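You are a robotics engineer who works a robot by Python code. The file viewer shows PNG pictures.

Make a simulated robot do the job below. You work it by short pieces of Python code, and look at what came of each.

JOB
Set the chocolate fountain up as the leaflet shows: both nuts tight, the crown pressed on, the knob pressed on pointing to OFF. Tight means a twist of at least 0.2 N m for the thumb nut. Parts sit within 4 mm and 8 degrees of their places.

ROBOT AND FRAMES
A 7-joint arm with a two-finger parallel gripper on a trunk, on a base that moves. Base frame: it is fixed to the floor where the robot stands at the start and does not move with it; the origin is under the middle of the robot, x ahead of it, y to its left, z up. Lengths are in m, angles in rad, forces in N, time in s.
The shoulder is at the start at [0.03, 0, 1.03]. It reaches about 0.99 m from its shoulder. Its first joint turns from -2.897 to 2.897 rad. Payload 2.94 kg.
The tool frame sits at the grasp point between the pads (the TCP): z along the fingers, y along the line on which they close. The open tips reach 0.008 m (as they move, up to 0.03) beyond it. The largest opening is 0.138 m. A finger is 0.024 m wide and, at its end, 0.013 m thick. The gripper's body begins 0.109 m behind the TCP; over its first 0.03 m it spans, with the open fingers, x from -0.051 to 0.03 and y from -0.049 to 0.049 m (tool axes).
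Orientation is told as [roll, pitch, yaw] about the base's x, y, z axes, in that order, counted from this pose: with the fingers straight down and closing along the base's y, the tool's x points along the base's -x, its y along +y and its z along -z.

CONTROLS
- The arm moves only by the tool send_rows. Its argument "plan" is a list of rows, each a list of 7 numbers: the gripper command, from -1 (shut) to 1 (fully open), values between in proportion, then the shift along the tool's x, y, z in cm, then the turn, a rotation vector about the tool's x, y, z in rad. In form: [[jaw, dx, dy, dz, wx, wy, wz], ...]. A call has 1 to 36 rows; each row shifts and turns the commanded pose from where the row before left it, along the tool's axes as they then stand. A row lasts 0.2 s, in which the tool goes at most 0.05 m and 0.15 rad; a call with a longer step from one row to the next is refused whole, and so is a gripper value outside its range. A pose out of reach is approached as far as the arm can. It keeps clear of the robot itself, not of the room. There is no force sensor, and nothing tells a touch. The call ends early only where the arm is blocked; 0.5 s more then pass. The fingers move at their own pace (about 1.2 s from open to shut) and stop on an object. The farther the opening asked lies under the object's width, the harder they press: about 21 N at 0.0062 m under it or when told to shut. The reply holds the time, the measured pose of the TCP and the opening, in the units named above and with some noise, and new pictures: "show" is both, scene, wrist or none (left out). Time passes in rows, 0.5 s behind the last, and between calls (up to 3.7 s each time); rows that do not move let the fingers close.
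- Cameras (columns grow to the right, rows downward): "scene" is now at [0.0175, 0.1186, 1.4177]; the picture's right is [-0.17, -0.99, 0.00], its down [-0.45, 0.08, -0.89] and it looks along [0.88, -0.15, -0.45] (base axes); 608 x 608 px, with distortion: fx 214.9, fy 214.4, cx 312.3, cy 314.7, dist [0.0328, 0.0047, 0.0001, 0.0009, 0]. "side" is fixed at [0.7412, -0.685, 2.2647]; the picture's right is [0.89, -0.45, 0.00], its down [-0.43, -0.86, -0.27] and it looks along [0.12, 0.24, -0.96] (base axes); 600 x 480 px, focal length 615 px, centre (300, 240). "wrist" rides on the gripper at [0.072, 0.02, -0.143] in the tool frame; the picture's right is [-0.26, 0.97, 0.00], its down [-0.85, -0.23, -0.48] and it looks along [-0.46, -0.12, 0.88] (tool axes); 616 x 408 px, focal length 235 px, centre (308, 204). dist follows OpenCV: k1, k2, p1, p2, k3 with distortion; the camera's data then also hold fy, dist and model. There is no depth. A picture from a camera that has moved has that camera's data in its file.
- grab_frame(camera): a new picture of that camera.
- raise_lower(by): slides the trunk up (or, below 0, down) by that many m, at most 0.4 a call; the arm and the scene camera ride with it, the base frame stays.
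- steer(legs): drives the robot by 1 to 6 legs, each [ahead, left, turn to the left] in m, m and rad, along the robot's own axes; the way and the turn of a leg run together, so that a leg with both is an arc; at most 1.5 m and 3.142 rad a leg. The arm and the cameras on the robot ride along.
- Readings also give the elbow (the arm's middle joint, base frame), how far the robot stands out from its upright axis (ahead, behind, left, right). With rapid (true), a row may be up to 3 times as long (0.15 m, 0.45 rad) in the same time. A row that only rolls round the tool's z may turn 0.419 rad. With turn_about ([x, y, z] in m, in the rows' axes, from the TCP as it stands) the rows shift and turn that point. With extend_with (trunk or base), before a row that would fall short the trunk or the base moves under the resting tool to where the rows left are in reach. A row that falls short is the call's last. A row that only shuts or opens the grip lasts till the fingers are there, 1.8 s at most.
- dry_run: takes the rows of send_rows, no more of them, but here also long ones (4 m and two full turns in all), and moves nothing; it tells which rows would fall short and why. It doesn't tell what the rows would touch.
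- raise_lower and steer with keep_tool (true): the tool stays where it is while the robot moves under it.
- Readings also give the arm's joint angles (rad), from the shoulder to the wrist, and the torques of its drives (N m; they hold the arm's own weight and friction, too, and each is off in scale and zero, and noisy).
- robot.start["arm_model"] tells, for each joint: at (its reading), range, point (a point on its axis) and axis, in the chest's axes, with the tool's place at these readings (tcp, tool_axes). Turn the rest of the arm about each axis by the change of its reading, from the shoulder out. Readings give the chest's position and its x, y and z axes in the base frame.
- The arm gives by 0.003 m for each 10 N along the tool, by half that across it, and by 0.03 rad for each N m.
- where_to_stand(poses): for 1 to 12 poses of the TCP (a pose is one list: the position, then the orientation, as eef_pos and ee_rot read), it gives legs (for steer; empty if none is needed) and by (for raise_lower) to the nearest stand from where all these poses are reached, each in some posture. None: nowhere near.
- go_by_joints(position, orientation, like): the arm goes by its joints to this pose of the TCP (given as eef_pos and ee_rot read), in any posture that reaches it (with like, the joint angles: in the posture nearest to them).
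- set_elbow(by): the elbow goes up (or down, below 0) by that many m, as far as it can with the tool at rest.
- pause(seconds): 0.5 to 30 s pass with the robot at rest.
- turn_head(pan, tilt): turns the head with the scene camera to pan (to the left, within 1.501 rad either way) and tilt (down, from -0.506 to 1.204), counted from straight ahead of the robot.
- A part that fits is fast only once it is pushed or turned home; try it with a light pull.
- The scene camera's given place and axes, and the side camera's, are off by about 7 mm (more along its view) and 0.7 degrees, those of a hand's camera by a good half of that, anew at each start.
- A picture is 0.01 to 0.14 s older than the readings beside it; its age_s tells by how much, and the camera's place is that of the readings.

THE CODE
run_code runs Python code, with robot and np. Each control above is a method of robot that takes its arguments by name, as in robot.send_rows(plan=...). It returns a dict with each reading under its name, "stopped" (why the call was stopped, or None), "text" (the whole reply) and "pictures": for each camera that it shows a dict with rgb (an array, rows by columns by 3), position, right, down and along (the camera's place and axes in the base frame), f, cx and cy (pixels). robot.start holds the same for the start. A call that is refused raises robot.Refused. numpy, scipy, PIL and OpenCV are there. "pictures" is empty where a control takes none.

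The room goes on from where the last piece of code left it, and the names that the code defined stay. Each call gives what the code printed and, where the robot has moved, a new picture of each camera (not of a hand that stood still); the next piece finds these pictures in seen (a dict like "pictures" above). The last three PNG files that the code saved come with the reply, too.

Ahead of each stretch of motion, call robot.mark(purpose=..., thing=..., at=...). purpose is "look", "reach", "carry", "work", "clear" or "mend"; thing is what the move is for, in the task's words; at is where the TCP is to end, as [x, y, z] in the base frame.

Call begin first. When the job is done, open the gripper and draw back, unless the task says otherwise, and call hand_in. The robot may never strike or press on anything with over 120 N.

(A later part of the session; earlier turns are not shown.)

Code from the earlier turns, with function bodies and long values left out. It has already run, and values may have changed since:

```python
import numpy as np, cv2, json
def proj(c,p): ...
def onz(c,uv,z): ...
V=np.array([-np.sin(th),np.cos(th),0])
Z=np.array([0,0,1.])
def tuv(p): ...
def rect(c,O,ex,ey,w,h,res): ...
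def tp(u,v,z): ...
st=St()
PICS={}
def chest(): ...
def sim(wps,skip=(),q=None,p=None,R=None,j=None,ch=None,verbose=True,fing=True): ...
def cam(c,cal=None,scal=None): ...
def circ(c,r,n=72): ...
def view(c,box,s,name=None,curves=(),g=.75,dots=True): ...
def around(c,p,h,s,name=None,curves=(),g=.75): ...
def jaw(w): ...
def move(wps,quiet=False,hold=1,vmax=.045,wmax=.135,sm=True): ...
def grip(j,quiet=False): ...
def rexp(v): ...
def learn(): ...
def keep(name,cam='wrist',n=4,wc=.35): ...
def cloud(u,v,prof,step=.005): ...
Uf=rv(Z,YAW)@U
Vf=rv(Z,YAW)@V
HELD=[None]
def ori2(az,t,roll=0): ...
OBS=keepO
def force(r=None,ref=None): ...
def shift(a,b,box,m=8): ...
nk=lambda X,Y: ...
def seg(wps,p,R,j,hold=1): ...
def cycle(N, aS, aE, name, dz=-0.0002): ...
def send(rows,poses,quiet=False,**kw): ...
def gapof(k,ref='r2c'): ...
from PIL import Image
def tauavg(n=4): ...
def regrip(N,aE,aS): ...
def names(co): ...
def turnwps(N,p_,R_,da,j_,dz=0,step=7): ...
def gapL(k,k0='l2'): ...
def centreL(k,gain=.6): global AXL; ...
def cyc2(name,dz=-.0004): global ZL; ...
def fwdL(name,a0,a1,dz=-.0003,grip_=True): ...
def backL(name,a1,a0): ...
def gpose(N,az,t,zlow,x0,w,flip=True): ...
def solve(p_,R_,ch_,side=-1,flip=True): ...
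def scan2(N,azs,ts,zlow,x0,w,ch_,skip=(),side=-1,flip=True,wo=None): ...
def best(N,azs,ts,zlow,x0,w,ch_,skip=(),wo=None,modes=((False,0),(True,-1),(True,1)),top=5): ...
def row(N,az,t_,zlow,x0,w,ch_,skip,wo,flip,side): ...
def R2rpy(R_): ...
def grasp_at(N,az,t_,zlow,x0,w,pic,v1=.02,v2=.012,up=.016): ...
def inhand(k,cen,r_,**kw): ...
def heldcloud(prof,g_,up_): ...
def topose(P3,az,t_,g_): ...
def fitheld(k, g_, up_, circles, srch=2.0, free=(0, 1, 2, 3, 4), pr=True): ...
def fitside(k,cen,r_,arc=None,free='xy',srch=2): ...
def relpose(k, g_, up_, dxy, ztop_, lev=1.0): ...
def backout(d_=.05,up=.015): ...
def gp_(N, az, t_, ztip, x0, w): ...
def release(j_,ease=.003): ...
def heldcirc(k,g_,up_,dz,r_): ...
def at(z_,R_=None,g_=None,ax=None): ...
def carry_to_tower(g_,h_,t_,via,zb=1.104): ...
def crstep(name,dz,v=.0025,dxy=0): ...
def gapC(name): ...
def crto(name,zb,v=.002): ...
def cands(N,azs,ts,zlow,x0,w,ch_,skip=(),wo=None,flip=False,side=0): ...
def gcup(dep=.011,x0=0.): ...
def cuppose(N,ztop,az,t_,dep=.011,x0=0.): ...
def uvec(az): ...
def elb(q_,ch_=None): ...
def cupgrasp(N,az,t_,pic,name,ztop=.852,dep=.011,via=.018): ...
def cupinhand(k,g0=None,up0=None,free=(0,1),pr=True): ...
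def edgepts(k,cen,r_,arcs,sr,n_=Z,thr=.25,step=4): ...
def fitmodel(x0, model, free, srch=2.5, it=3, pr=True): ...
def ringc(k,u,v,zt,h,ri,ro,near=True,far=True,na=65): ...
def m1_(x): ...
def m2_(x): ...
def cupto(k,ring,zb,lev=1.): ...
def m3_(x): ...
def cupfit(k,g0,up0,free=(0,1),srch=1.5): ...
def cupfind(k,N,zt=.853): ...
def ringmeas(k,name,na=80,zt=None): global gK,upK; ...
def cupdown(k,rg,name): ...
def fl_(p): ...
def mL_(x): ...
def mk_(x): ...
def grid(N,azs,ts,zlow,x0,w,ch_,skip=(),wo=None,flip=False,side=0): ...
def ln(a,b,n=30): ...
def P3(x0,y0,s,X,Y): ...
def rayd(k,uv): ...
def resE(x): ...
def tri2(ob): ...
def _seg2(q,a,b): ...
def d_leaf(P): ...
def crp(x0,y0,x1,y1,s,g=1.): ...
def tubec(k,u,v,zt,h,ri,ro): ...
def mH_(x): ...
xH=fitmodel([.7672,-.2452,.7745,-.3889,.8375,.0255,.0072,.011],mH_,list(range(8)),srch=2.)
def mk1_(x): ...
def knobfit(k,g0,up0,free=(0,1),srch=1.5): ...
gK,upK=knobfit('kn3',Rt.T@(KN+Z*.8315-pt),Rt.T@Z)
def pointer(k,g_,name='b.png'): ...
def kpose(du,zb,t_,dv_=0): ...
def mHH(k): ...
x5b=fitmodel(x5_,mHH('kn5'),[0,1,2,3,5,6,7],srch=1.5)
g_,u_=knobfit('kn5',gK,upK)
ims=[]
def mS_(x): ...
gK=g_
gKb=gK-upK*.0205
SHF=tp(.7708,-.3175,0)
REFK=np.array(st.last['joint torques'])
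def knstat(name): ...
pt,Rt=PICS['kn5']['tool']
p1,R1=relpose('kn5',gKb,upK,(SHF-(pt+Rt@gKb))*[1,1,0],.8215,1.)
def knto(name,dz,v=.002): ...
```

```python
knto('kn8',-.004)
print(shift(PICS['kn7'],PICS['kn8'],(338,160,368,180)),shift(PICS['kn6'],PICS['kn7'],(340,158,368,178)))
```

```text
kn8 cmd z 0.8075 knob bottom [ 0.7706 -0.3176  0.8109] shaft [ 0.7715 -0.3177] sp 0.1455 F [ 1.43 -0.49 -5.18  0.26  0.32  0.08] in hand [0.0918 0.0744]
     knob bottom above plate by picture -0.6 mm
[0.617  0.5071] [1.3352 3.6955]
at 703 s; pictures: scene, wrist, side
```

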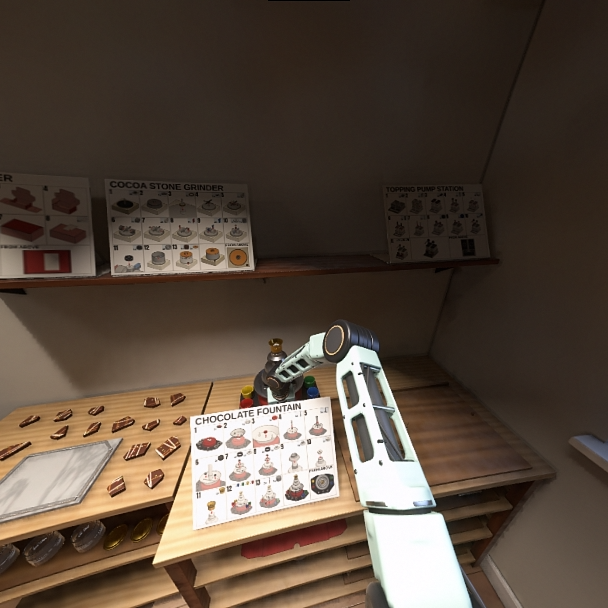

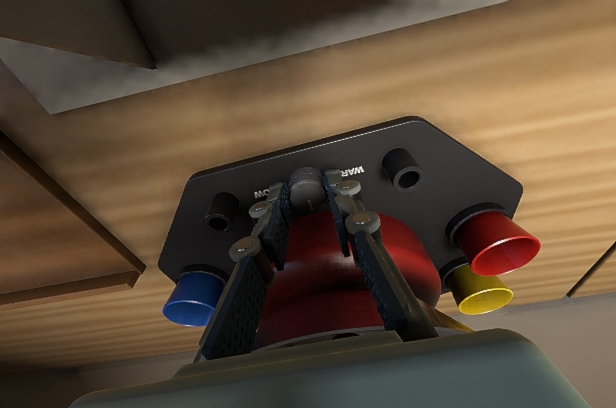

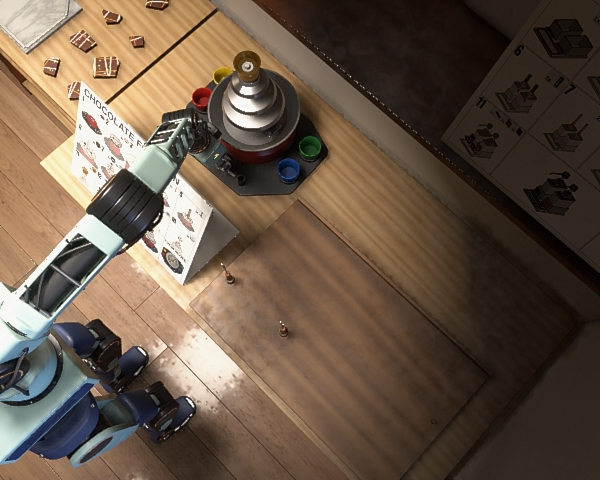

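```python
knto('kn9',-.0045)
print(shift(PICS['kn8'],PICS['kn9'],(338,160,368,180)))
view('kn9',(240,130,380,230),8,'a.png',[],g=.55);
```

```text
kn9 cmd z 0.8030 knob bottom [ 0.7705 -0.3176  0.811 ] shaft [ 0.7713 -0.3177] sp 0.1455 F [  3.49   0.04 -15.35   0.18   0.07   0.02] in hand [0.034  0.1126]
     knob bottom above plate by picture -0.6 mm
[-0.001  -0.0303]
at 704 s; pictures: scene, wrist, side, a.png
```

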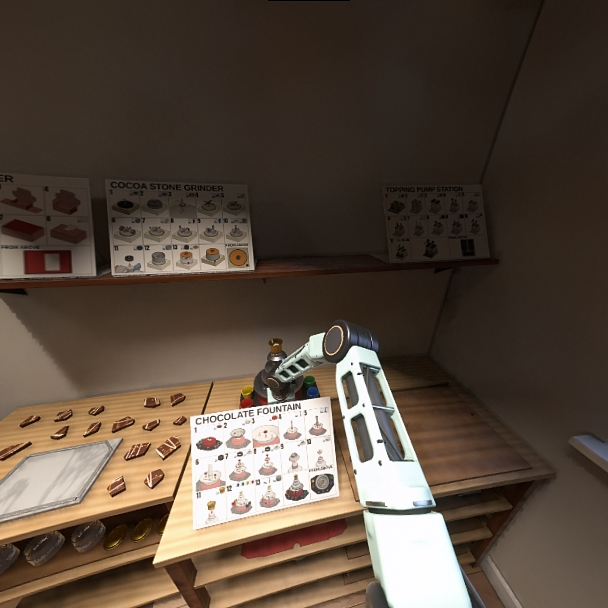

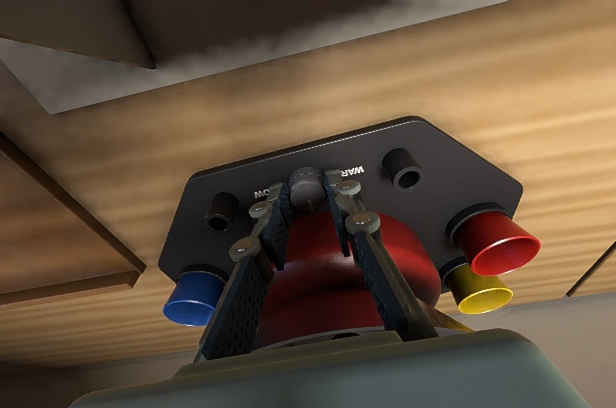

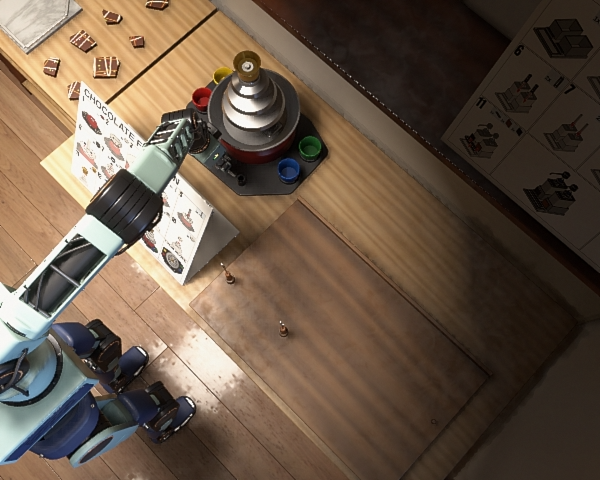

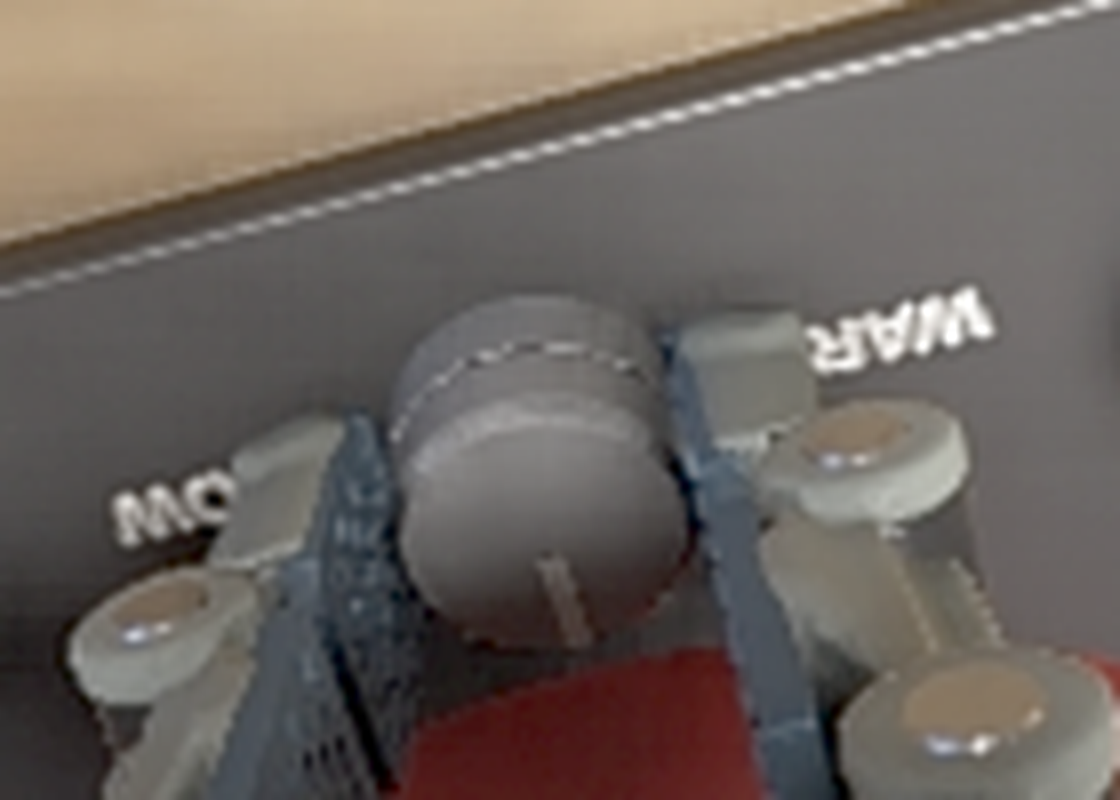

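```python
knto('kn10',.0072,v=.003);print(shift(PICS['kn9'],PICS['kn10'],(338,160,368,180)))
knto('kn11',.0015,v=.0015);print(shift(PICS['kn9'],PICS['kn11'],(338,160,368,180)))
```

```text
kn10 cmd z 0.8102 knob bottom [ 0.7707 -0.3177  0.8111] shaft [ 0.7717 -0.3178] sp 0.1456 F [-1.4  -2.17  1.03  0.48  0.14  0.14] in hand [0.0035 0.0945]
     knob bottom above plate by picture -0.4 mm
[0.0331 0.0219]
kn11 cmd z 0.8117 knob bottom [ 0.7707 -0.3177  0.8111] shaft [ 0.7717 -0.3179] sp 0.1456 F [-2.   -1.98  4.61  0.38  0.19  0.16] in hand [0.0418 0.0877]
     knob bottom above plate by picture -0.5 mm
[0.0447 0.0311]
at 706 s; pictures: scene, wrist, side
```

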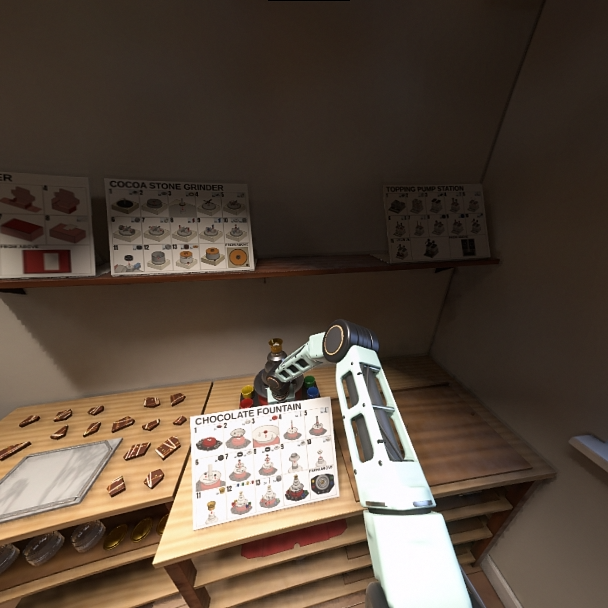

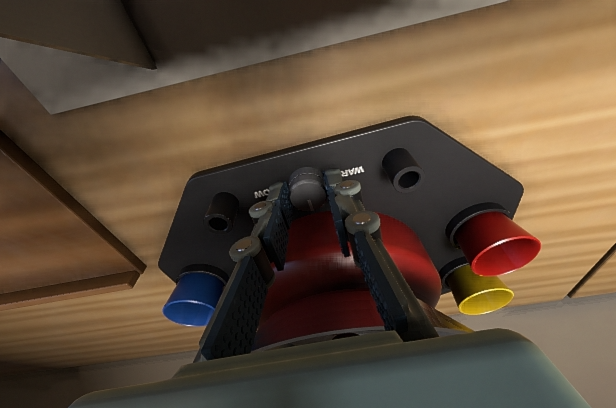

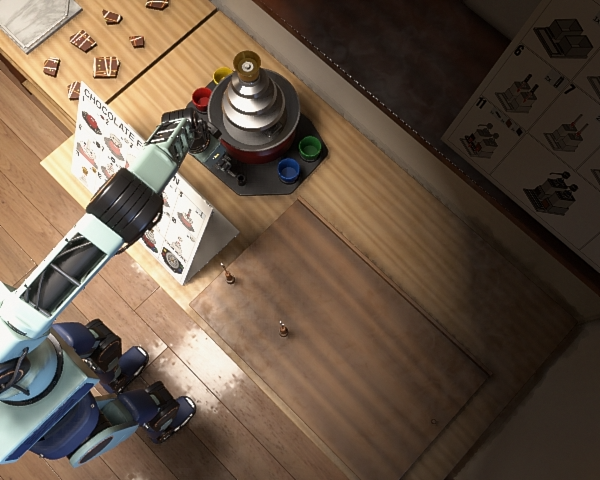

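```python
knto('kn12',.0007,v=.001);print(shift(PICS['kn9'],PICS['kn12'],(338,160,368,180)))
```

```text
kn12 cmd z 0.8124 knob bottom [ 0.7708 -0.3178  0.8111] shaft [ 0.7717 -0.3179] sp 0.1456 F [-2.42 -2.1   6.12  0.51  0.27  0.15] in hand [0.0235 0.0729]
     knob bottom above plate by picture -0.5 mm
[0.0548 0.0431]
at 707 s; pictures: scene, wrist, side
```

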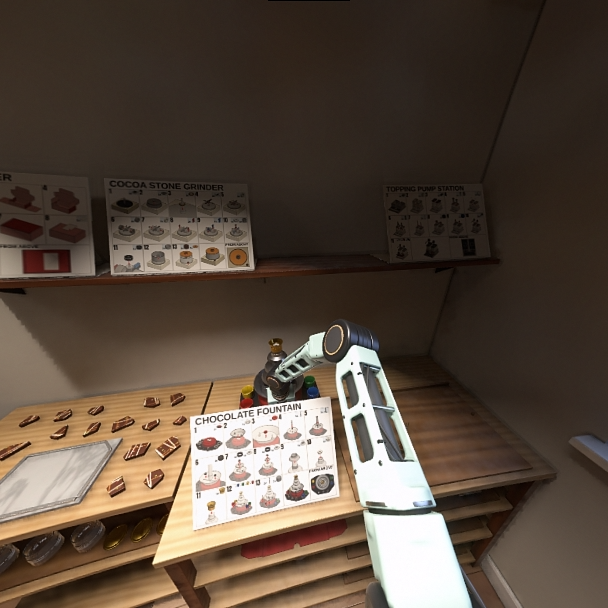

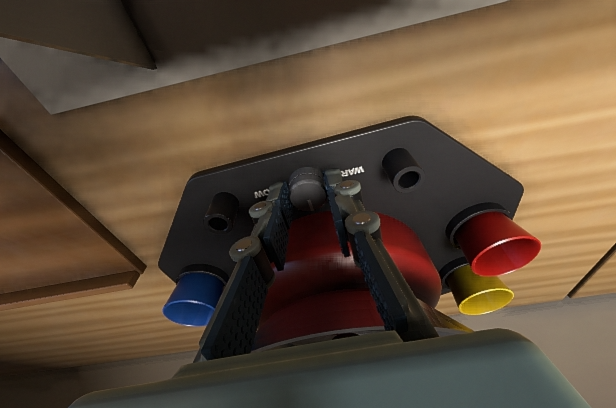

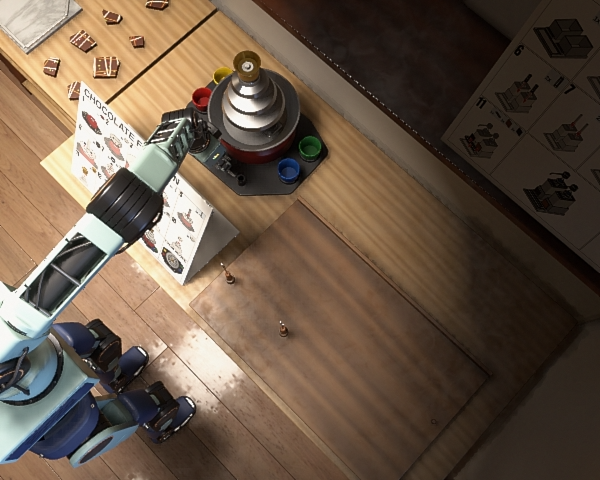

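```python
HELD[0]=None;OBS['knobf']=cloud(*tuv(SHF)[:2],[(.015,.811),(.015,.832),(0.,.832)])
HOLD={'L':tp(.7678,-.246,0),'R':tp(.7746,-.3898,0)};FORK={1:tp(.5805,-.5494,0),2:tp(.5808,-.7298,0)}
ch_=chest();WF=.012
for k,azs in(('L',range(-80,-10,10)),('R',range(20,90,10))):
    for zl_ in(.85,.885):
        print('holder',k,zl_);grid(HOLD[k],list(azs),(8,12,16,20,25),zl_,.004,WF,ch_,('holdL','holdR'),.026 if zl_<.86 else WF)
print('fork1');grid(FORK[1],list(range(10,70,10)),(12,16,20),.85,.004,WF,ch_,('fork1',),.035)
print('fork2');grid(FORK[2],list(range(-60,0,10)),(12,16,20),.85,.004,WF,ch_,('fork2','fork1'),.035)
```

```text
holder L 0.85
     az       -80       -70       -60       -50       -40       -30       -20
  t   8   4bowl     8bowl    12bowl    18bowl    24bowl    26ltop    21ltop  
  t  12   7bowl    11bowl    16bowl    22bowl    28bowl    23leaf    15leaf  
  t  16  10bowl    15bowl    20bowl    26bowl    31leaf    19leaf    10leaf  
  t  20  13bowl    18bowl    24bowl    29bowl    23leaf    15leaf     5leaf  
  t  25  17bowl    22bowl    28bowl    18leaf     6leaf    -4leaf   -11leaf  
holder L 0.885
     az       -80       -70       -60       -50       -40       -30       -20
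  t   8   9bowl    10bowl    13bowl    16bowl    20bowl    19ltop    10ltop  
  t  12  11bowl    13bowl    15bowl    18bowl    20ltop     7ltop    -2ltop  
  t  16  13bowl    15bowl    18bowl    21bowl    10ltop     0ltop    -2ltop  
  t  20  14bowl    17bowl    19bowl    23bowl    11leaf     0leaf     0leaf  
  t  25  16bowl    18bowl    21bowl    13leaf     5leaf     0leaf     0leaf  
holder R 0.85
     az        20        30        40        50        60        70        80
  t   8  15leaf    18leaf    22ltop    21bowl    15bowl    10bowl     6bowl  
  t  12   9leaf    12leaf    19leaf    25bowl    19bowl    14bowl     9bowl  
  t  16   4leaf     7leaf    15leaf    22ltop    23bowl    18bowl    13bowl  
  t  20   0leaf     4leaf    12leaf    22ltop    27bowl    21bowl    16bowl  
  t  25  -5leaf     1leaf    10ltop    24leaf    31bowl    25bowl    20bowl  
holder R 0.885
     az        20        30        40        50        60        70        80
  t   8   3ltop     6ltop    12ltop    18bowl    15bowl    12bowl    10bowl  
  t  12  -8ltop    -3ltop     2ltop    13ltop    17bowl    14bowl    12bowl  
  t  16  -4ltop    -3ltop    -1ltop     5ltop    19bowl    16bowl    14bowl  
  t  20   0ltop     0leaf     1leaf     7ltop    21bowl    18bowl    16bowl  
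  t  25   0leaf     0leaf    -2ltop    10ltop    23bowl    20bowl    17bowl  
fork1
     az        10        20        30        40        50        60
  t  12  16leaf    19leaf    25leaf    31leaf    34leaf    37leaf  
  t  16  22leaf    28leaf    31leaf    33leaf    35leaf    39leaf  
  t  20  26leaf    30leaf    32leaf    34leaf    36leaf    41leaf  
fork2
     az       -60       -50       -40       -30       -20       -10
  t  12 127ltop   140leaf   157leaf   176leaf   188leaf   197leaf  
  t  16 119ltop   134leaf   152leaf   173leaf   186leaf   197leaf  
  t  20 112ltop   128leaf   148leaf   171leaf   185leaf   197leaf
at 707 s; pictures: none, as the robot has not moved
```

```python
FPROF=[(0.,0.),(.006,0.),(.006,.07),(.002,.071),(.002,.125),(.0058,.128),(.0058,.151)]
for f in(1,2): OBS['fork%d'%f]=cloud(*tuv(FORK[f])[:2],[(.011,.811),(.011,.833)]+[(r_,z_+.811) for r_,z_ in [(.006,.022)]+FPROF[2:]])
azF,tF=35,18;azL=-52
pF,RF=gpose(FORK[1],azF,tF,.85,.004,WF,False)
hovF=pF+Z*.035
wO=[(*kpose(0,.826,11),None,.008),(*kpose(-.002,.830,8),None,.005),(*kpose(-.008,.838,3),None,.008),(*kpose(-.0115,.853,0),None,.012),(*kpose(-.0115,.89,0),None,.018),(*kpose(-.012,.945,1),None,.028),
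    (tp(.75,-.42,1.06),ori2(15,8),jaw(.04)),(tp(.68,-.555,1.085),ori2(30,15),None),(tp(.585,-.565,1.05),RF,None),(pF+Z*.11,RF,None,.03),(hovF,RF,None,.022)]
q_=None;p0_,R0_,j0_=st.p,st.R,jaw(.043)
for w in wO+[(pF,RF,None)]:
    q_=sim([w],q=q_,p=p0_,R=R0_,j=j0_);p0_,R0_=w[0],w[1];j0_=w[2] if w[2] is not None else j0_
gF=RF.T@(FORK[1]+Z*.811-pF);upF=RF.T@Z;HELD[0]=heldcloud(FPROF,gF,upF)
print('carry')
def fpose(u,v,zb,az): return topose(tp(u,v,zb),az,tF,gF)
wC=[(pF+Z*.04,RF,None),(*fpose(.64,-.575,.92,35),None),(*fpose(.745,-.53,.97,25),None),(*fpose(.775,-.40,.99,0),None),(*fpose(.77,-.28,.98,-35),None),(*fpose(.762,-.235,.93,-50),None),(*fpose(.7678,-.246,.845,azL),None),(*fpose(.7678,-.246,.811,azL),None)]
for w in wC:
    q_=sim([w],q=q_,p=p0_,R=R0_,j=jaw(WF),skip=('fork1','holdL'));p0_,R0_=w[0],w[1]
HELD[0]=None
```

```text
n 2 ikerr 0.0000 q [ 0.15  1.09  0.58  1.52 -0.97  0.64  0.86] limit margin 0.96 clear [((0.006, 0), 'knobf'), ((0.015, 1), 'leaf'), ((0.023, 0), 'holdR'), ((0.023, 1), 'bowl'), ((0.026, 0), 'holdL'), ((0.029, 1), 'motor')]
n 1 ikerr 0.0000 q [ 0.17  1.11  0.62  1.46 -0.92  0.73  0.78] limit margin 0.95 clear [((0.009, 0), 'knobf'), ((0.017, 0), 'leaf'), ((0.02, 0), 'bowl'), ((0.026, 0), 'holdR'), ((0.028, 0), 'holdL'), ((0.03, 0), 'ltop')]
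n 2 ikerr 0.0000 q [ 0.18  1.15  0.67  1.36 -0.85  0.87  0.69] limit margin 0.91 clear [((0.012, 0), 'knobf'), ((0.015, 1), 'ltop'), ((0.018, 0), 'leaf'), ((0.018, 1), 'bowl'), ((0.026, 0), 'holdR'), ((0.028, 0), 'holdL')]
n 2 ikerr 0.0000 q [ 0.18  1.15  0.7   1.31 -0.8   0.97  0.63] limit margin 0.91 clear [((0.012, 0), 'ltop'), ((0.017, 0), 'bowl'), ((0.017, 0), 'leaf'), ((0.023, 0), 'knobf'), ((0.031, 0), 'holdR'), ((0.032, 0), 'holdL')]
n 3 ikerr 0.0000 q [ 0.19  1.09  0.73  1.32 -0.77  1.02  0.62] limit margin 0.93 clear [((0.016, 0), 'ltop'), ((0.017, 0), 'bowl'), ((0.019, 0), 'leaf'), ((0.036, 0), 'tierMf'), ((0.038, 0), 'motor'), ((0.042, 0), 'knobf')]
n 2 ikerr 0.0000 q [ 0.22  1.    0.77  1.35 -0.74  1.07  0.61] limit margin 0.94 clear [((0.021, 0), 'bowl'), ((0.022, 0), 'leaf'), ((0.023, 0), 'ltop'), ((0.053, 0), 'tierSf'), ((0.058, 0), 'tierLf')]
n 7 ikerr 0.0000 q [ 0.56  0.8   0.92  1.57 -0.72  0.99  0.28] limit margin 0.95 clear [((0.051, 0), 'bowl'), ((0.051, 0), 'leaf'), ((0.055, 0), 'ltop')]
n 8 ikerr 0.0000 q [ 1.15  0.71  1.16  1.85 -0.66  0.84 -0.27] limit margin 0.72 clear [((0.024, 5), 'leaf'), ((0.03, 5), 'ltop')]
n 6 ikerr 0.0000 q [ 1.48  0.67  1.28  2.18 -0.67  0.64 -0.42] limit margin 0.38 clear [((0.034, 1), 'leaf'), ((0.039, 1), 'ltop'), ((0.056, 5), 'fork1')]
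n 3 ikerr 0.0000 q [ 1.33  0.69  1.08  2.25 -0.81  0.46 -0.31] limit margin 0.31 clear [((0.014, 2), 'fork1'), ((0.034, 2), 'leaf'), ((0.035, 2), 'ltop')]
n 4 ikerr 0.0000 q [ 1.08  0.77  0.75  2.25 -1.01  0.25 -0.15] limit margin 0.31 clear [((0.014, 0), 'fork1'), ((0.026, 3), 'leaf'), ((0.031, 3), 'ltop')]
n 2 ikerr 0.0000 q [ 0.94  0.81  0.57  2.23 -1.1   0.13 -0.07] limit margin 0.33 clear [((0.014, 0), 'fork1'), ((0.028, 0), 'leaf'), ((0.031, 0), 'ltop'), ((0.058, 1), 'table')]
carry
n 2 ikerr 0.0000 q [ 1.11  0.77  0.78  2.25 -1.01  0.27 -0.15] limit margin 0.32 clear [((0.038, 1), 'leaf'), ((0.04, 0), 'table'), ((0.043, 1), 'ltop')]
n 5 ikerr 0.0000 q [ 1.24  0.82  1.05  2.04 -0.82  0.58 -0.35] limit margin 0.35 clear [((0.044, 0), 'leaf'), ((0.048, 0), 'ltop')]
n 7 ikerr 0.0000 q [ 0.93  0.81  1.    1.74 -0.75  0.73 -0.11] limit margin 0.56 clear [((0.049, 2), 'leaf'), ((0.057, 2), 'ltop')]
n 7 ikerr 0.0000 q [ 0.44  0.68  0.76  1.68 -0.77  0.73  0.66] limit margin 0.81 clear []
n 8 ikerr 0.0000 q [-0.06  0.76  0.53  1.46 -0.78  0.98  1.49] limit margin 0.89 clear [((0.059, 5), 'tierMf')]
n 4 ikerr 0.0000 q [-0.23  0.91  0.44  1.32 -0.77  1.05  1.8 ] limit margin 0.96 clear [((0.039, 3), 'leaf'), ((0.039, 3), 'ltop'), ((0.043, 2), 'bowl')]
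n 5 ikerr 0.0000 q [-0.25  1.05  0.38  1.3  -0.83  0.94  1.88] limit margin 0.98 clear [((0.02, 3), 'bowl'), ((0.028, 3), 'ltop'), ((0.029, 3), 'leaf'), ((0.042, 4), 'motor'), ((0.054, 4), 'knobf'), ((0.054, 4), 'table')]
n 2 ikerr 0.0000 q [-0.26  1.11  0.36  1.28 -0.85  0.9   1.91] limit margin 0.95 clear [((0.02, 1), 'table'), ((0.023, 0), 'bowl'), ((0.029, 0), 'leaf'), ((0.029, 0), 'ltop'), ((0.035, 1), 'motor'), ((0.042, 1), 'knobf')]
at 707 s; pictures: none, as the robot has not moved
```

```python
robot.mark(purpose='clear',thing='knob',at=[float(x) for x in wO[5][0]])
release(jaw(.043),ease=-.0021)
keep('kn13',n=8,wc=0);print(shift(PICS['kn12'],PICS['kn13'],(292,165,320,190)),shift(PICS['kn12'],PICS['kn13'],(338,160,368,180)))
move(wO[:6],wmax=.05,hold=0,quiet=True)
keep('kn14',n=6)
robot.mark(purpose='reach',thing='fork',at=[float(x) for x in pF])
wO2=[(tp(.755,-.42,1.06),ori2(15,8),jaw(.04)),(tp(.69,-.568,1.085),ori2(30,15),None),(tp(.588,-.57,1.05),RF,None),(pF+Z*.11,RF,None,.03),(hovF,RF,None,.02)]
sim(wO2)
move(wO2);learn()
keep('fk1',n=8)
a_=view('fk1',(220,60,400,340),3.5,None,[circ(FORK[1]+Z*.88,.006,24),circ(FORK[1]+Z*.8335,.011,24),circ(FORK[1]+Z*.811,.011,24)],g=.6)
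Image.fromarray(a_).save('a.png')
im=rect(cam('kn14'),SHF*[1,1,0]+Z*.8315+Uf*.045+Vf*.05,-Vf,-Uf,.1,.08,.0001);Image.fromarray((255*(im/255.)**.55).astype(np.uint8)).save('b.png')
```

```text
[0.1119 1.8702] [-0.0907  1.3969]
n 29 ikerr 0.0000 q [ 1.07  0.77  0.73  2.25 -0.99  0.24 -0.17] limit margin 0.31 clear [((0.014, 24), 'fork1'), ((0.026, 28), 'leaf'), ((0.031, 28), 'ltop'), ((0.05, 0), 'bowl')]
t 714.7 tcp [ 0.5759 -0.5521  0.9164] err mm [-0.5  0.2  0.4] rot mrad [0. 0. 3.] w 0.0399 
  q [1.093, 0.775, 0.764, 2.246, -1.025, 0.26, -0.147] tau [-0.17, -11.74, 4.63, -3.37, -0.22, -0.39, 0.1] chest z 1.2204
at 715 s; pictures: scene, wrist, side, a.png, b.png
```

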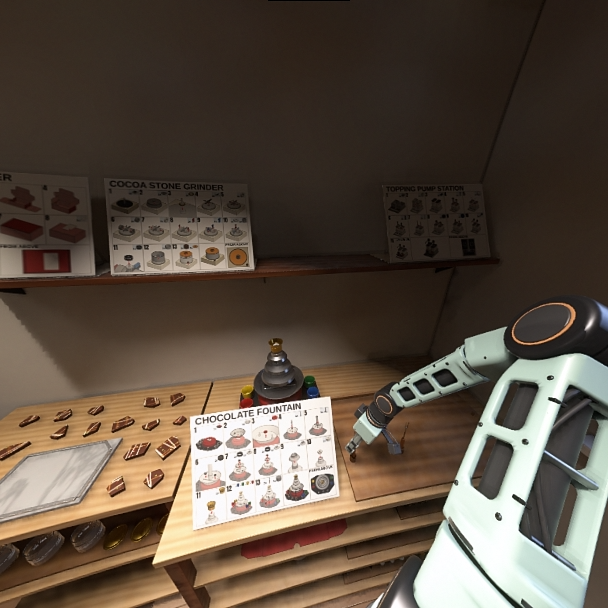

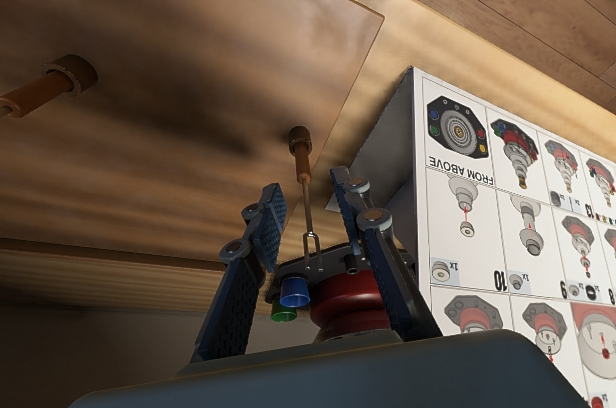

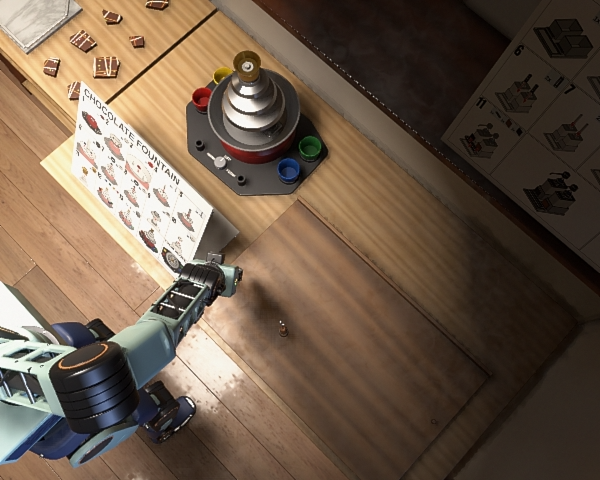

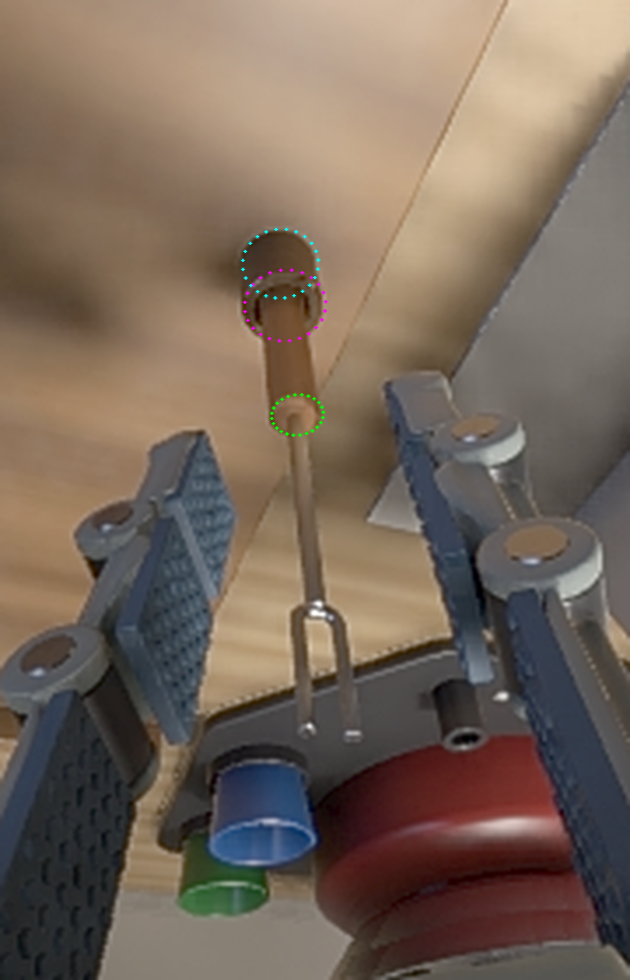

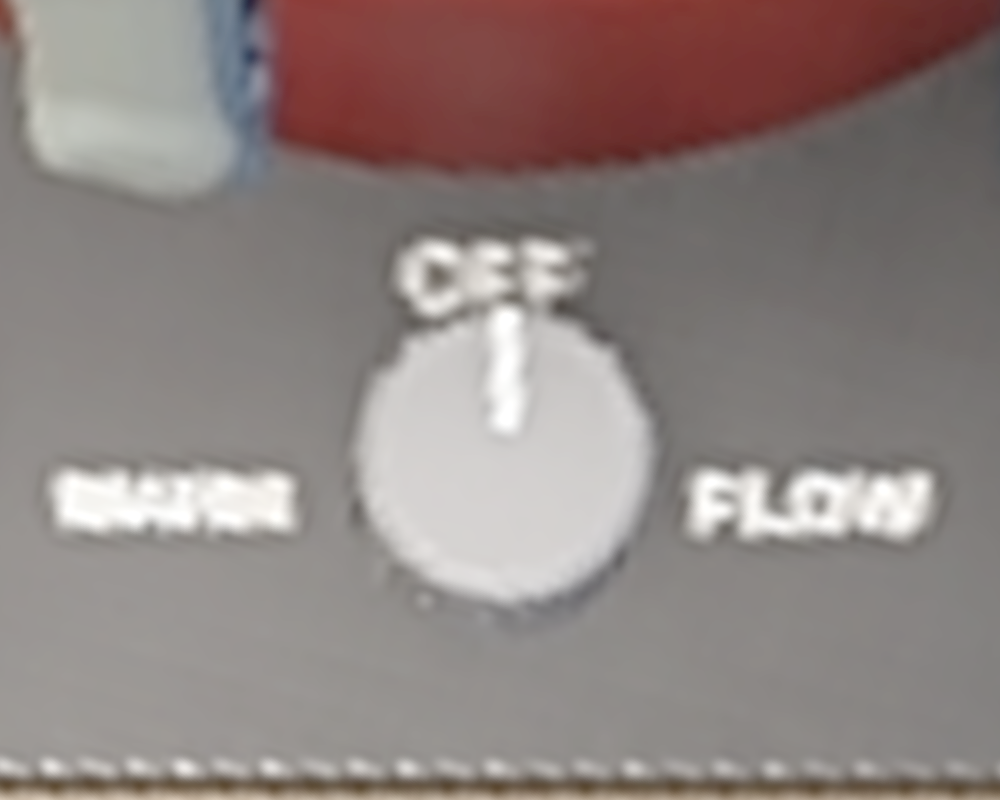

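```python
def forkfind(k,N):
    def m_(x): return [(k,tp(x[0],x[1],.8335),.011,[(-100,100)]),(k,tp(x[0],x[1],.811),.011,[(-80,80)]),(k,tp(x[2],x[3],.8805),.0056,[(-150,150)])]
    x_=fitmodel([*tuv(N)[:2],*tuv(N)[:2]],m_,[0,1,2,3],srch=2.)
    around(k,tp(x_[0],x_[1],.85),38,11,'a.png',[circ(c_,r_,24) for kk,c_,r_,a_ in m_(x_)],g=.6);return x_
xf=forkfind('fk1',FORK[1])
```

```text
[ 0.5813 -0.5501  0.5808 -0.5505] inl 140/163
box (np.int64(263), np.int64(120)) s 11
at 715 s; pictures: a.png
```

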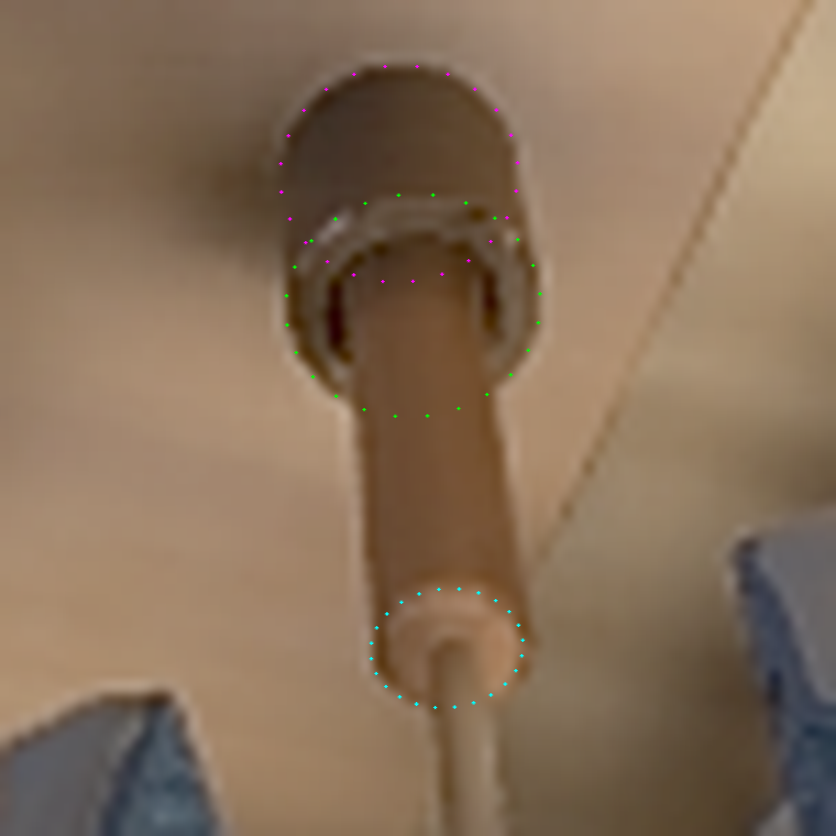

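```python
FORK[1]=tp(.5811,-.5503,0)
def forkdown(N,az,t_,pic,name):
    p_,R_=gpose(N,az,t_,.85,.004,WF,False);off=st.p-PICS[pic]['tool'][0]
    move([(p_+off+Z*.012,R_,jaw(.03),.016),(p_+off,R_,jaw(.026),.008)],quiet=True);keep(name,n=6,wc=0)
    pt,Rt=PICS[name]['tool']
    x_=fitmodel(tuv(N)[:2],lambda x:[(name,tp(x[0],x[1],.8335),.011,[(-100,100)]),(name,tp(x[0],x[1],.811),.011,[(-80,80)]),(name,tp(x[0],x[1],.8805),.0056,[(-150,150)])],[0,1],srch=2.)
    print('handle at .865 in tool mm',np.round(Rt.T@(tp(*x_,.865)-pt)*1e3,1));return tp(*x_,0)
N1_=forkdown(FORK[1],azF,tF,'fk1','fk2')
view('fk2',(240,110,380,330),4.5,'a.png',[circ(N1_+Z*.8805,.0056,24),circ(N1_+Z*.8335,.011,24),circ(N1_+Z*.811,.011,24),N1_+Z*.961+V*.004,N1_+Z*.961-V*.004],g=.6);
```

```text
[ 0.5812 -0.5503] inl 103/146
handle at .865 in tool mm [ 0.5  0.7 16. ]
at 716 s; pictures: scene, wrist, side, a.png
```

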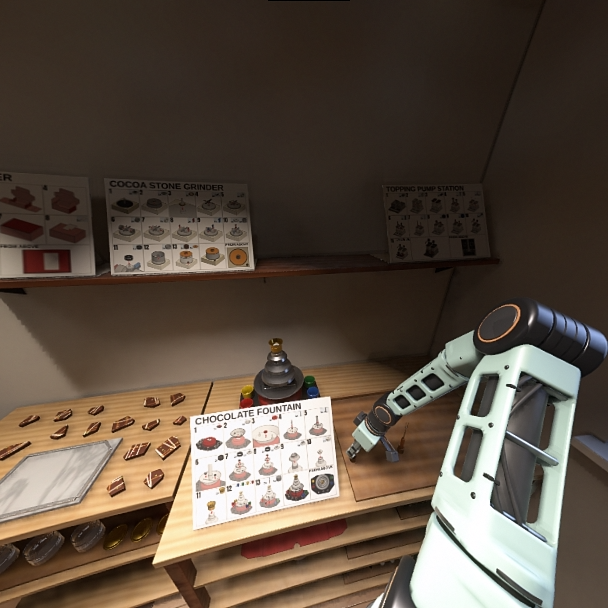

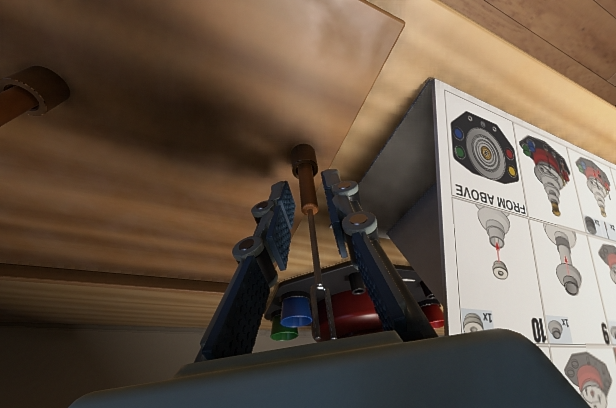

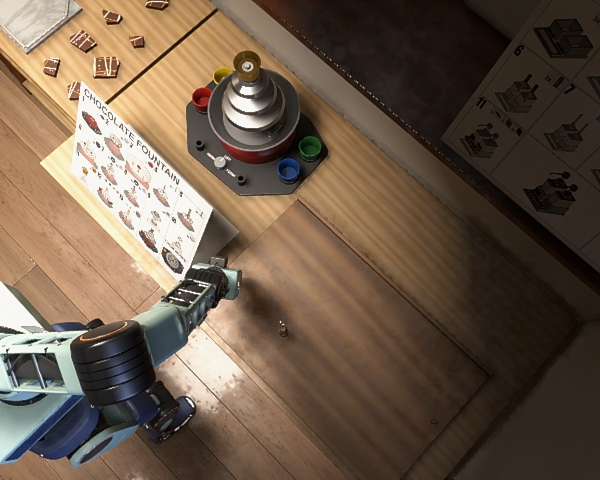

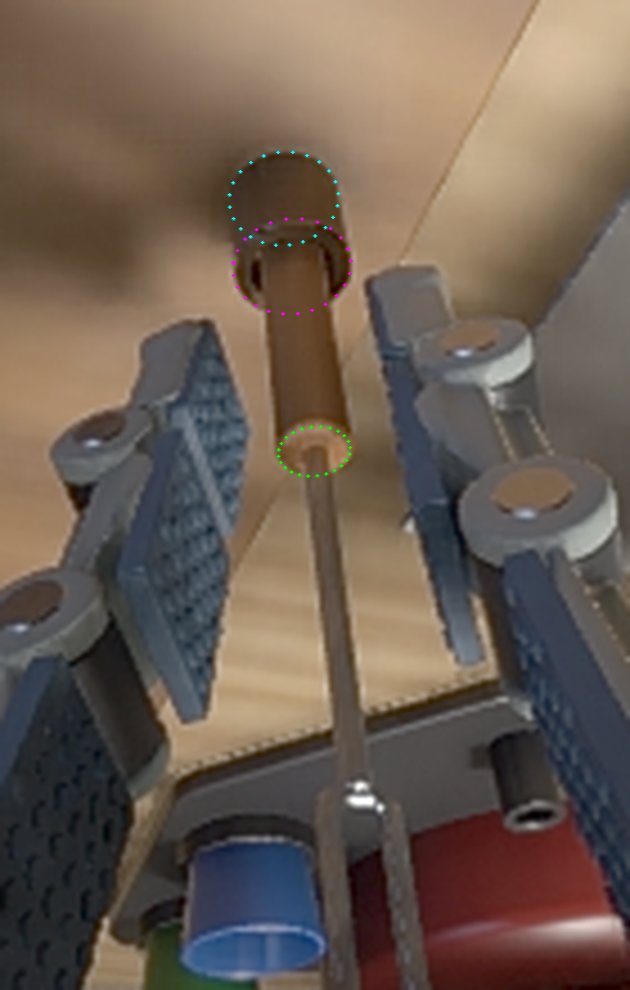

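```python
grip(-1);keep('fk3',n=8,wc=0)
print('handle',shift(PICS['fk2'],PICS['fk3'],(302,198,318,222)),'tines',shift(PICS['fk2'],PICS['fk3'],(310,278,332,300)),'socket',shift(PICS['fk2'],PICS['fk3'],(286,138,320,162)))
view('fk3',(240,110,380,330),4.5,'a.png',[circ(N1_+Z*.8805,.0056,24),circ(N1_+Z*.8335,.011,24),circ(N1_+Z*.811,.011,24)],g=.6);
```

```text
t 716.8 tcp [ 0.5779 -0.5535  0.8804] err mm [ 0.7 -0.2 -0.4] rot mrad [2. 1. 3.] w 0.0119 
  q [0.955, 0.819, 0.593, 2.218, -1.101, 0.148, -0.075] tau [-0.26, -12.38, 3.86, -2.58, -0.11, -0.35, 0.07] chest z 1.2204
handle [-1.8493  0.9051] tines [-3.8826  0.9889] socket [0.0933 0.2321]
at 717 s; pictures: scene, wrist, side, a.png
```

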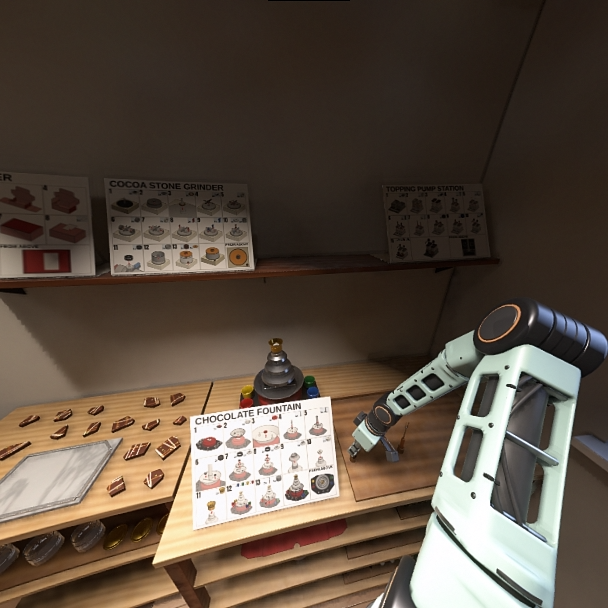

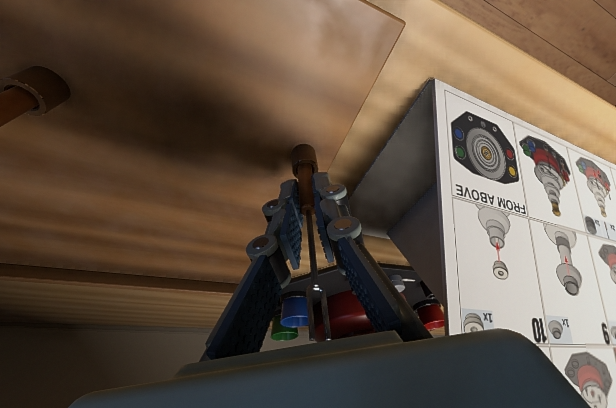

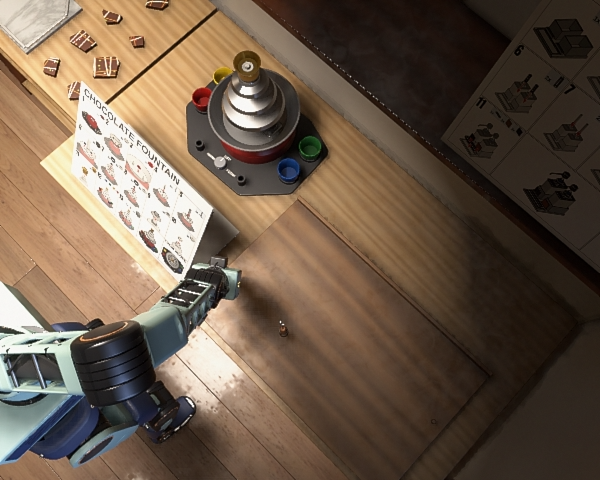

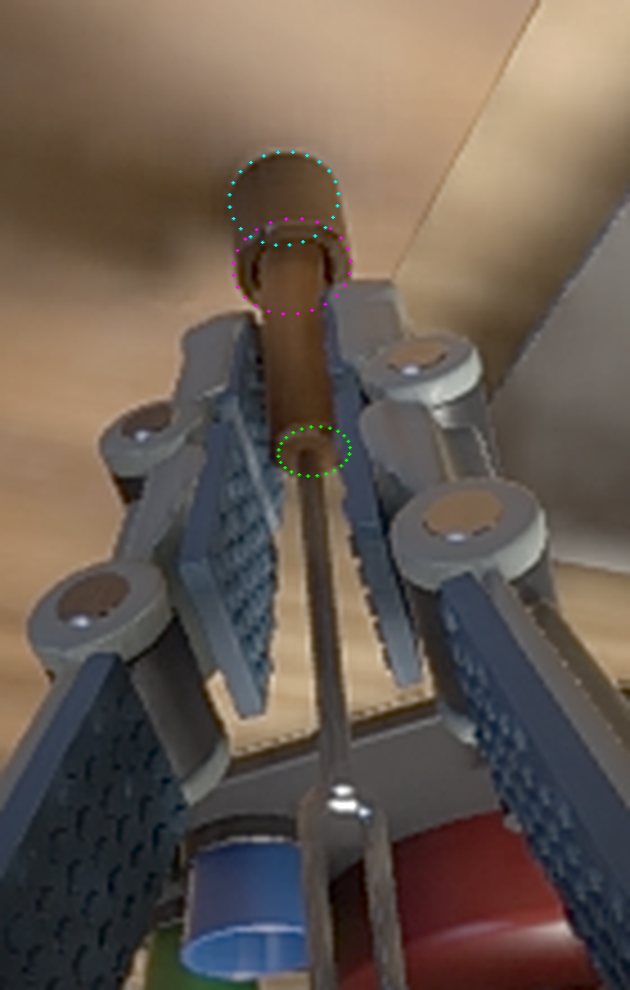

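```python
def forkinhand(k2,k3,N):
    pt,Rt=PICS[k3]['tool'];c2=cam(k2)
    uvt=proj(c2,N+Z*.9365).ravel();box=(int(uvt[0]-11),int(uvt[1]-10),int(uvt[0]+11),int(uvt[1]+12))
    s_=np.array(shift(PICS[k2],PICS[k3],box));top=onz(cam(k3),uvt+s_,.9365);b_=N+Z*.811
    up=(top-b_)/np.linalg.norm(top-b_);print('lean deg',np.round(np.degrees(tuv(up)[:2]),2),box,s_);return Rt.T@(b_-pt),Rt.T@up
gF,upF=forkinhand('fk2','fk3',N1_);print(gF*1e3,upF)
HELD[0]=heldcloud(FPROF,gF,upF)
OBS['fork1']=cloud(*tuv(FORK[1])[:2],[(.011,.811),(.011,.834)])
def fpose(u,v,zb,az,t_=None):
    R_=ori2(az,t_ or tF);R_=rexp(np.cross(R_@upF,Z))@R_;return tp(u,v,zb)-R_@gF,R_
hL=tuv(HOLD['L'])
wC=[(st.p+Z*.015,st.R,None,.008),(st.p+Z*.045,st.R,None,.02),(*fpose(.645,-.575,.925,35),None),(*fpose(.748,-.53,.97,25),None),(*fpose(.775,-.40,.99,0),None),(*fpose(.77,-.28,.98,-35),None),(*fpose(.762,-.236,.93,-50),None,.03),(*fpose(hL[0]-.001,hL[1]+.001,.875,azL),None,.02),(*fpose(hL[0],hL[1],.849,azL),None,.01)]
q_=sim(wC,skip=('fork1',),j=jaw(WF))
robot.mark(purpose='carry',thing='fork',at=[float(x) for x in fpose(hL[0],hL[1],.811,azL)[0]])
move(wC);learn()
keep('fk4',n=8,wc=0)
print('in hand: handle',shift(PICS['fk3'],PICS['fk4'],(302,200,318,224)),'tines',shift(PICS['fk3'],PICS['fk4'],(306,278,328,300)))
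view('fk4',(270,115,340,225),9,'a.png',[heldcirc('fk4',gF,upF,0,.006),heldcirc('fk4',gF,upF,.0695,.0056),circ(HOLD['L']+Z*.838,.0066,24),circ(HOLD['L']+Z*.838,.0106,24)],g=.55);
```

```text
lean deg [ 0.68 -0.72] (307, 276, 329, 298) [-3.8372  1.0041]
[17.2596  0.5794 67.3475] [-0.3122 -0.015  -0.9499]
n 41 ikerr 0.0000 q [-0.25  1.05  0.39  1.27 -0.82  0.97  1.87] limit margin 0.32 clear [((0.012, 40), 'holdL'), ((0.017, 37), 'bowl'), ((0.028, 0), 'table'), ((0.03, 39), 'ltop'), ((0.032, 39), 'leaf'), ((0.044, 40), 'motor')]
t 723.2 tcp [ 0.7646 -0.2414  0.9173] err mm [-0.7  0.6 -1.1] rot mrad [-2. -1. -1.] w 0.0119 
  q [-0.246, 1.058, 0.393, 1.272, -0.827, 0.972, 1.873] tau [0.11, -20.13, 2.65, -5.71, -0.58, 0.47, 0.05] chest z 1.2204
in hand: handle [nan nan] tines [nan nan]
at 723 s; pictures: scene, wrist, side, a.png
```

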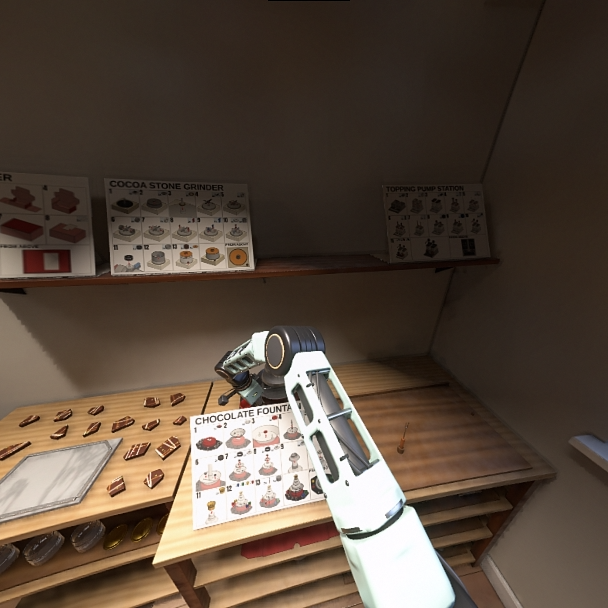

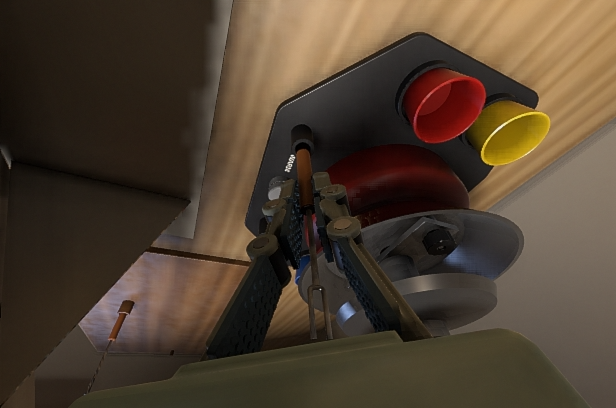

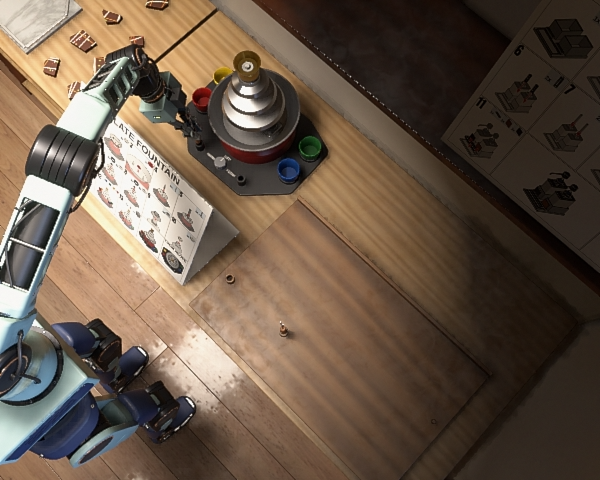

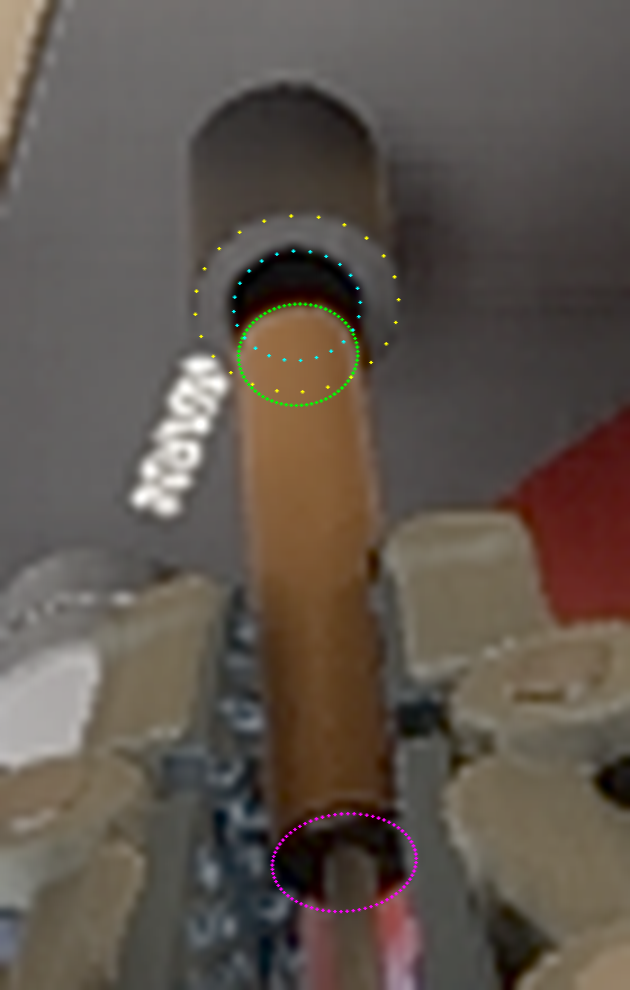

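```python
def holdmeas(k,name,zt=.838):
    def m_(x): c_=tp(x[0],x[1],zt);return [(k,c_,.0067,[(-95,95)]),(k,c_,.0106,[(-100,100)]),(k,c_-Z*.027,.0106,[(-75,75)])]
    x_=fitmodel(tuv(HOLD[name])[:2],m_,[0,1],srch=2.)
    g_,u_=fitheld(k,gF,upF,[(0,.0057,[(-80,80)])],srch=1.5,free=(0,1))
    pt,Rt=PICS[k]['tool'];print('fork bottom model',tuv(pt+Rt@gF),'fit',tuv(pt+Rt@g_),'holder',x_)
    return tp(*x_,0),g_
hm,gF2=holdmeas('fk4','L')
ims=[view(k,(290,185,345,345),6,None,[heldcirc(k,gF,upF,.0695,.0056),heldcirc(k,gF,upF,.1255,.0005)],g=.55) for k in('fk3','fk4')]
Image.fromarray(np.hstack(ims)).save('a.png')
```

```text
[ 0.7675 -0.2459] inl 119/134
fk4 g [17.6  0.6 67.2] up(world uv, deg) [-0.05  0.13] inl 39/40
fork bottom model [ 0.7672 -0.2455  0.8479] fit [ 0.767  -0.2453  0.8479] holder [ 0.7675 -0.2459]
at 723 s; pictures: a.png
```

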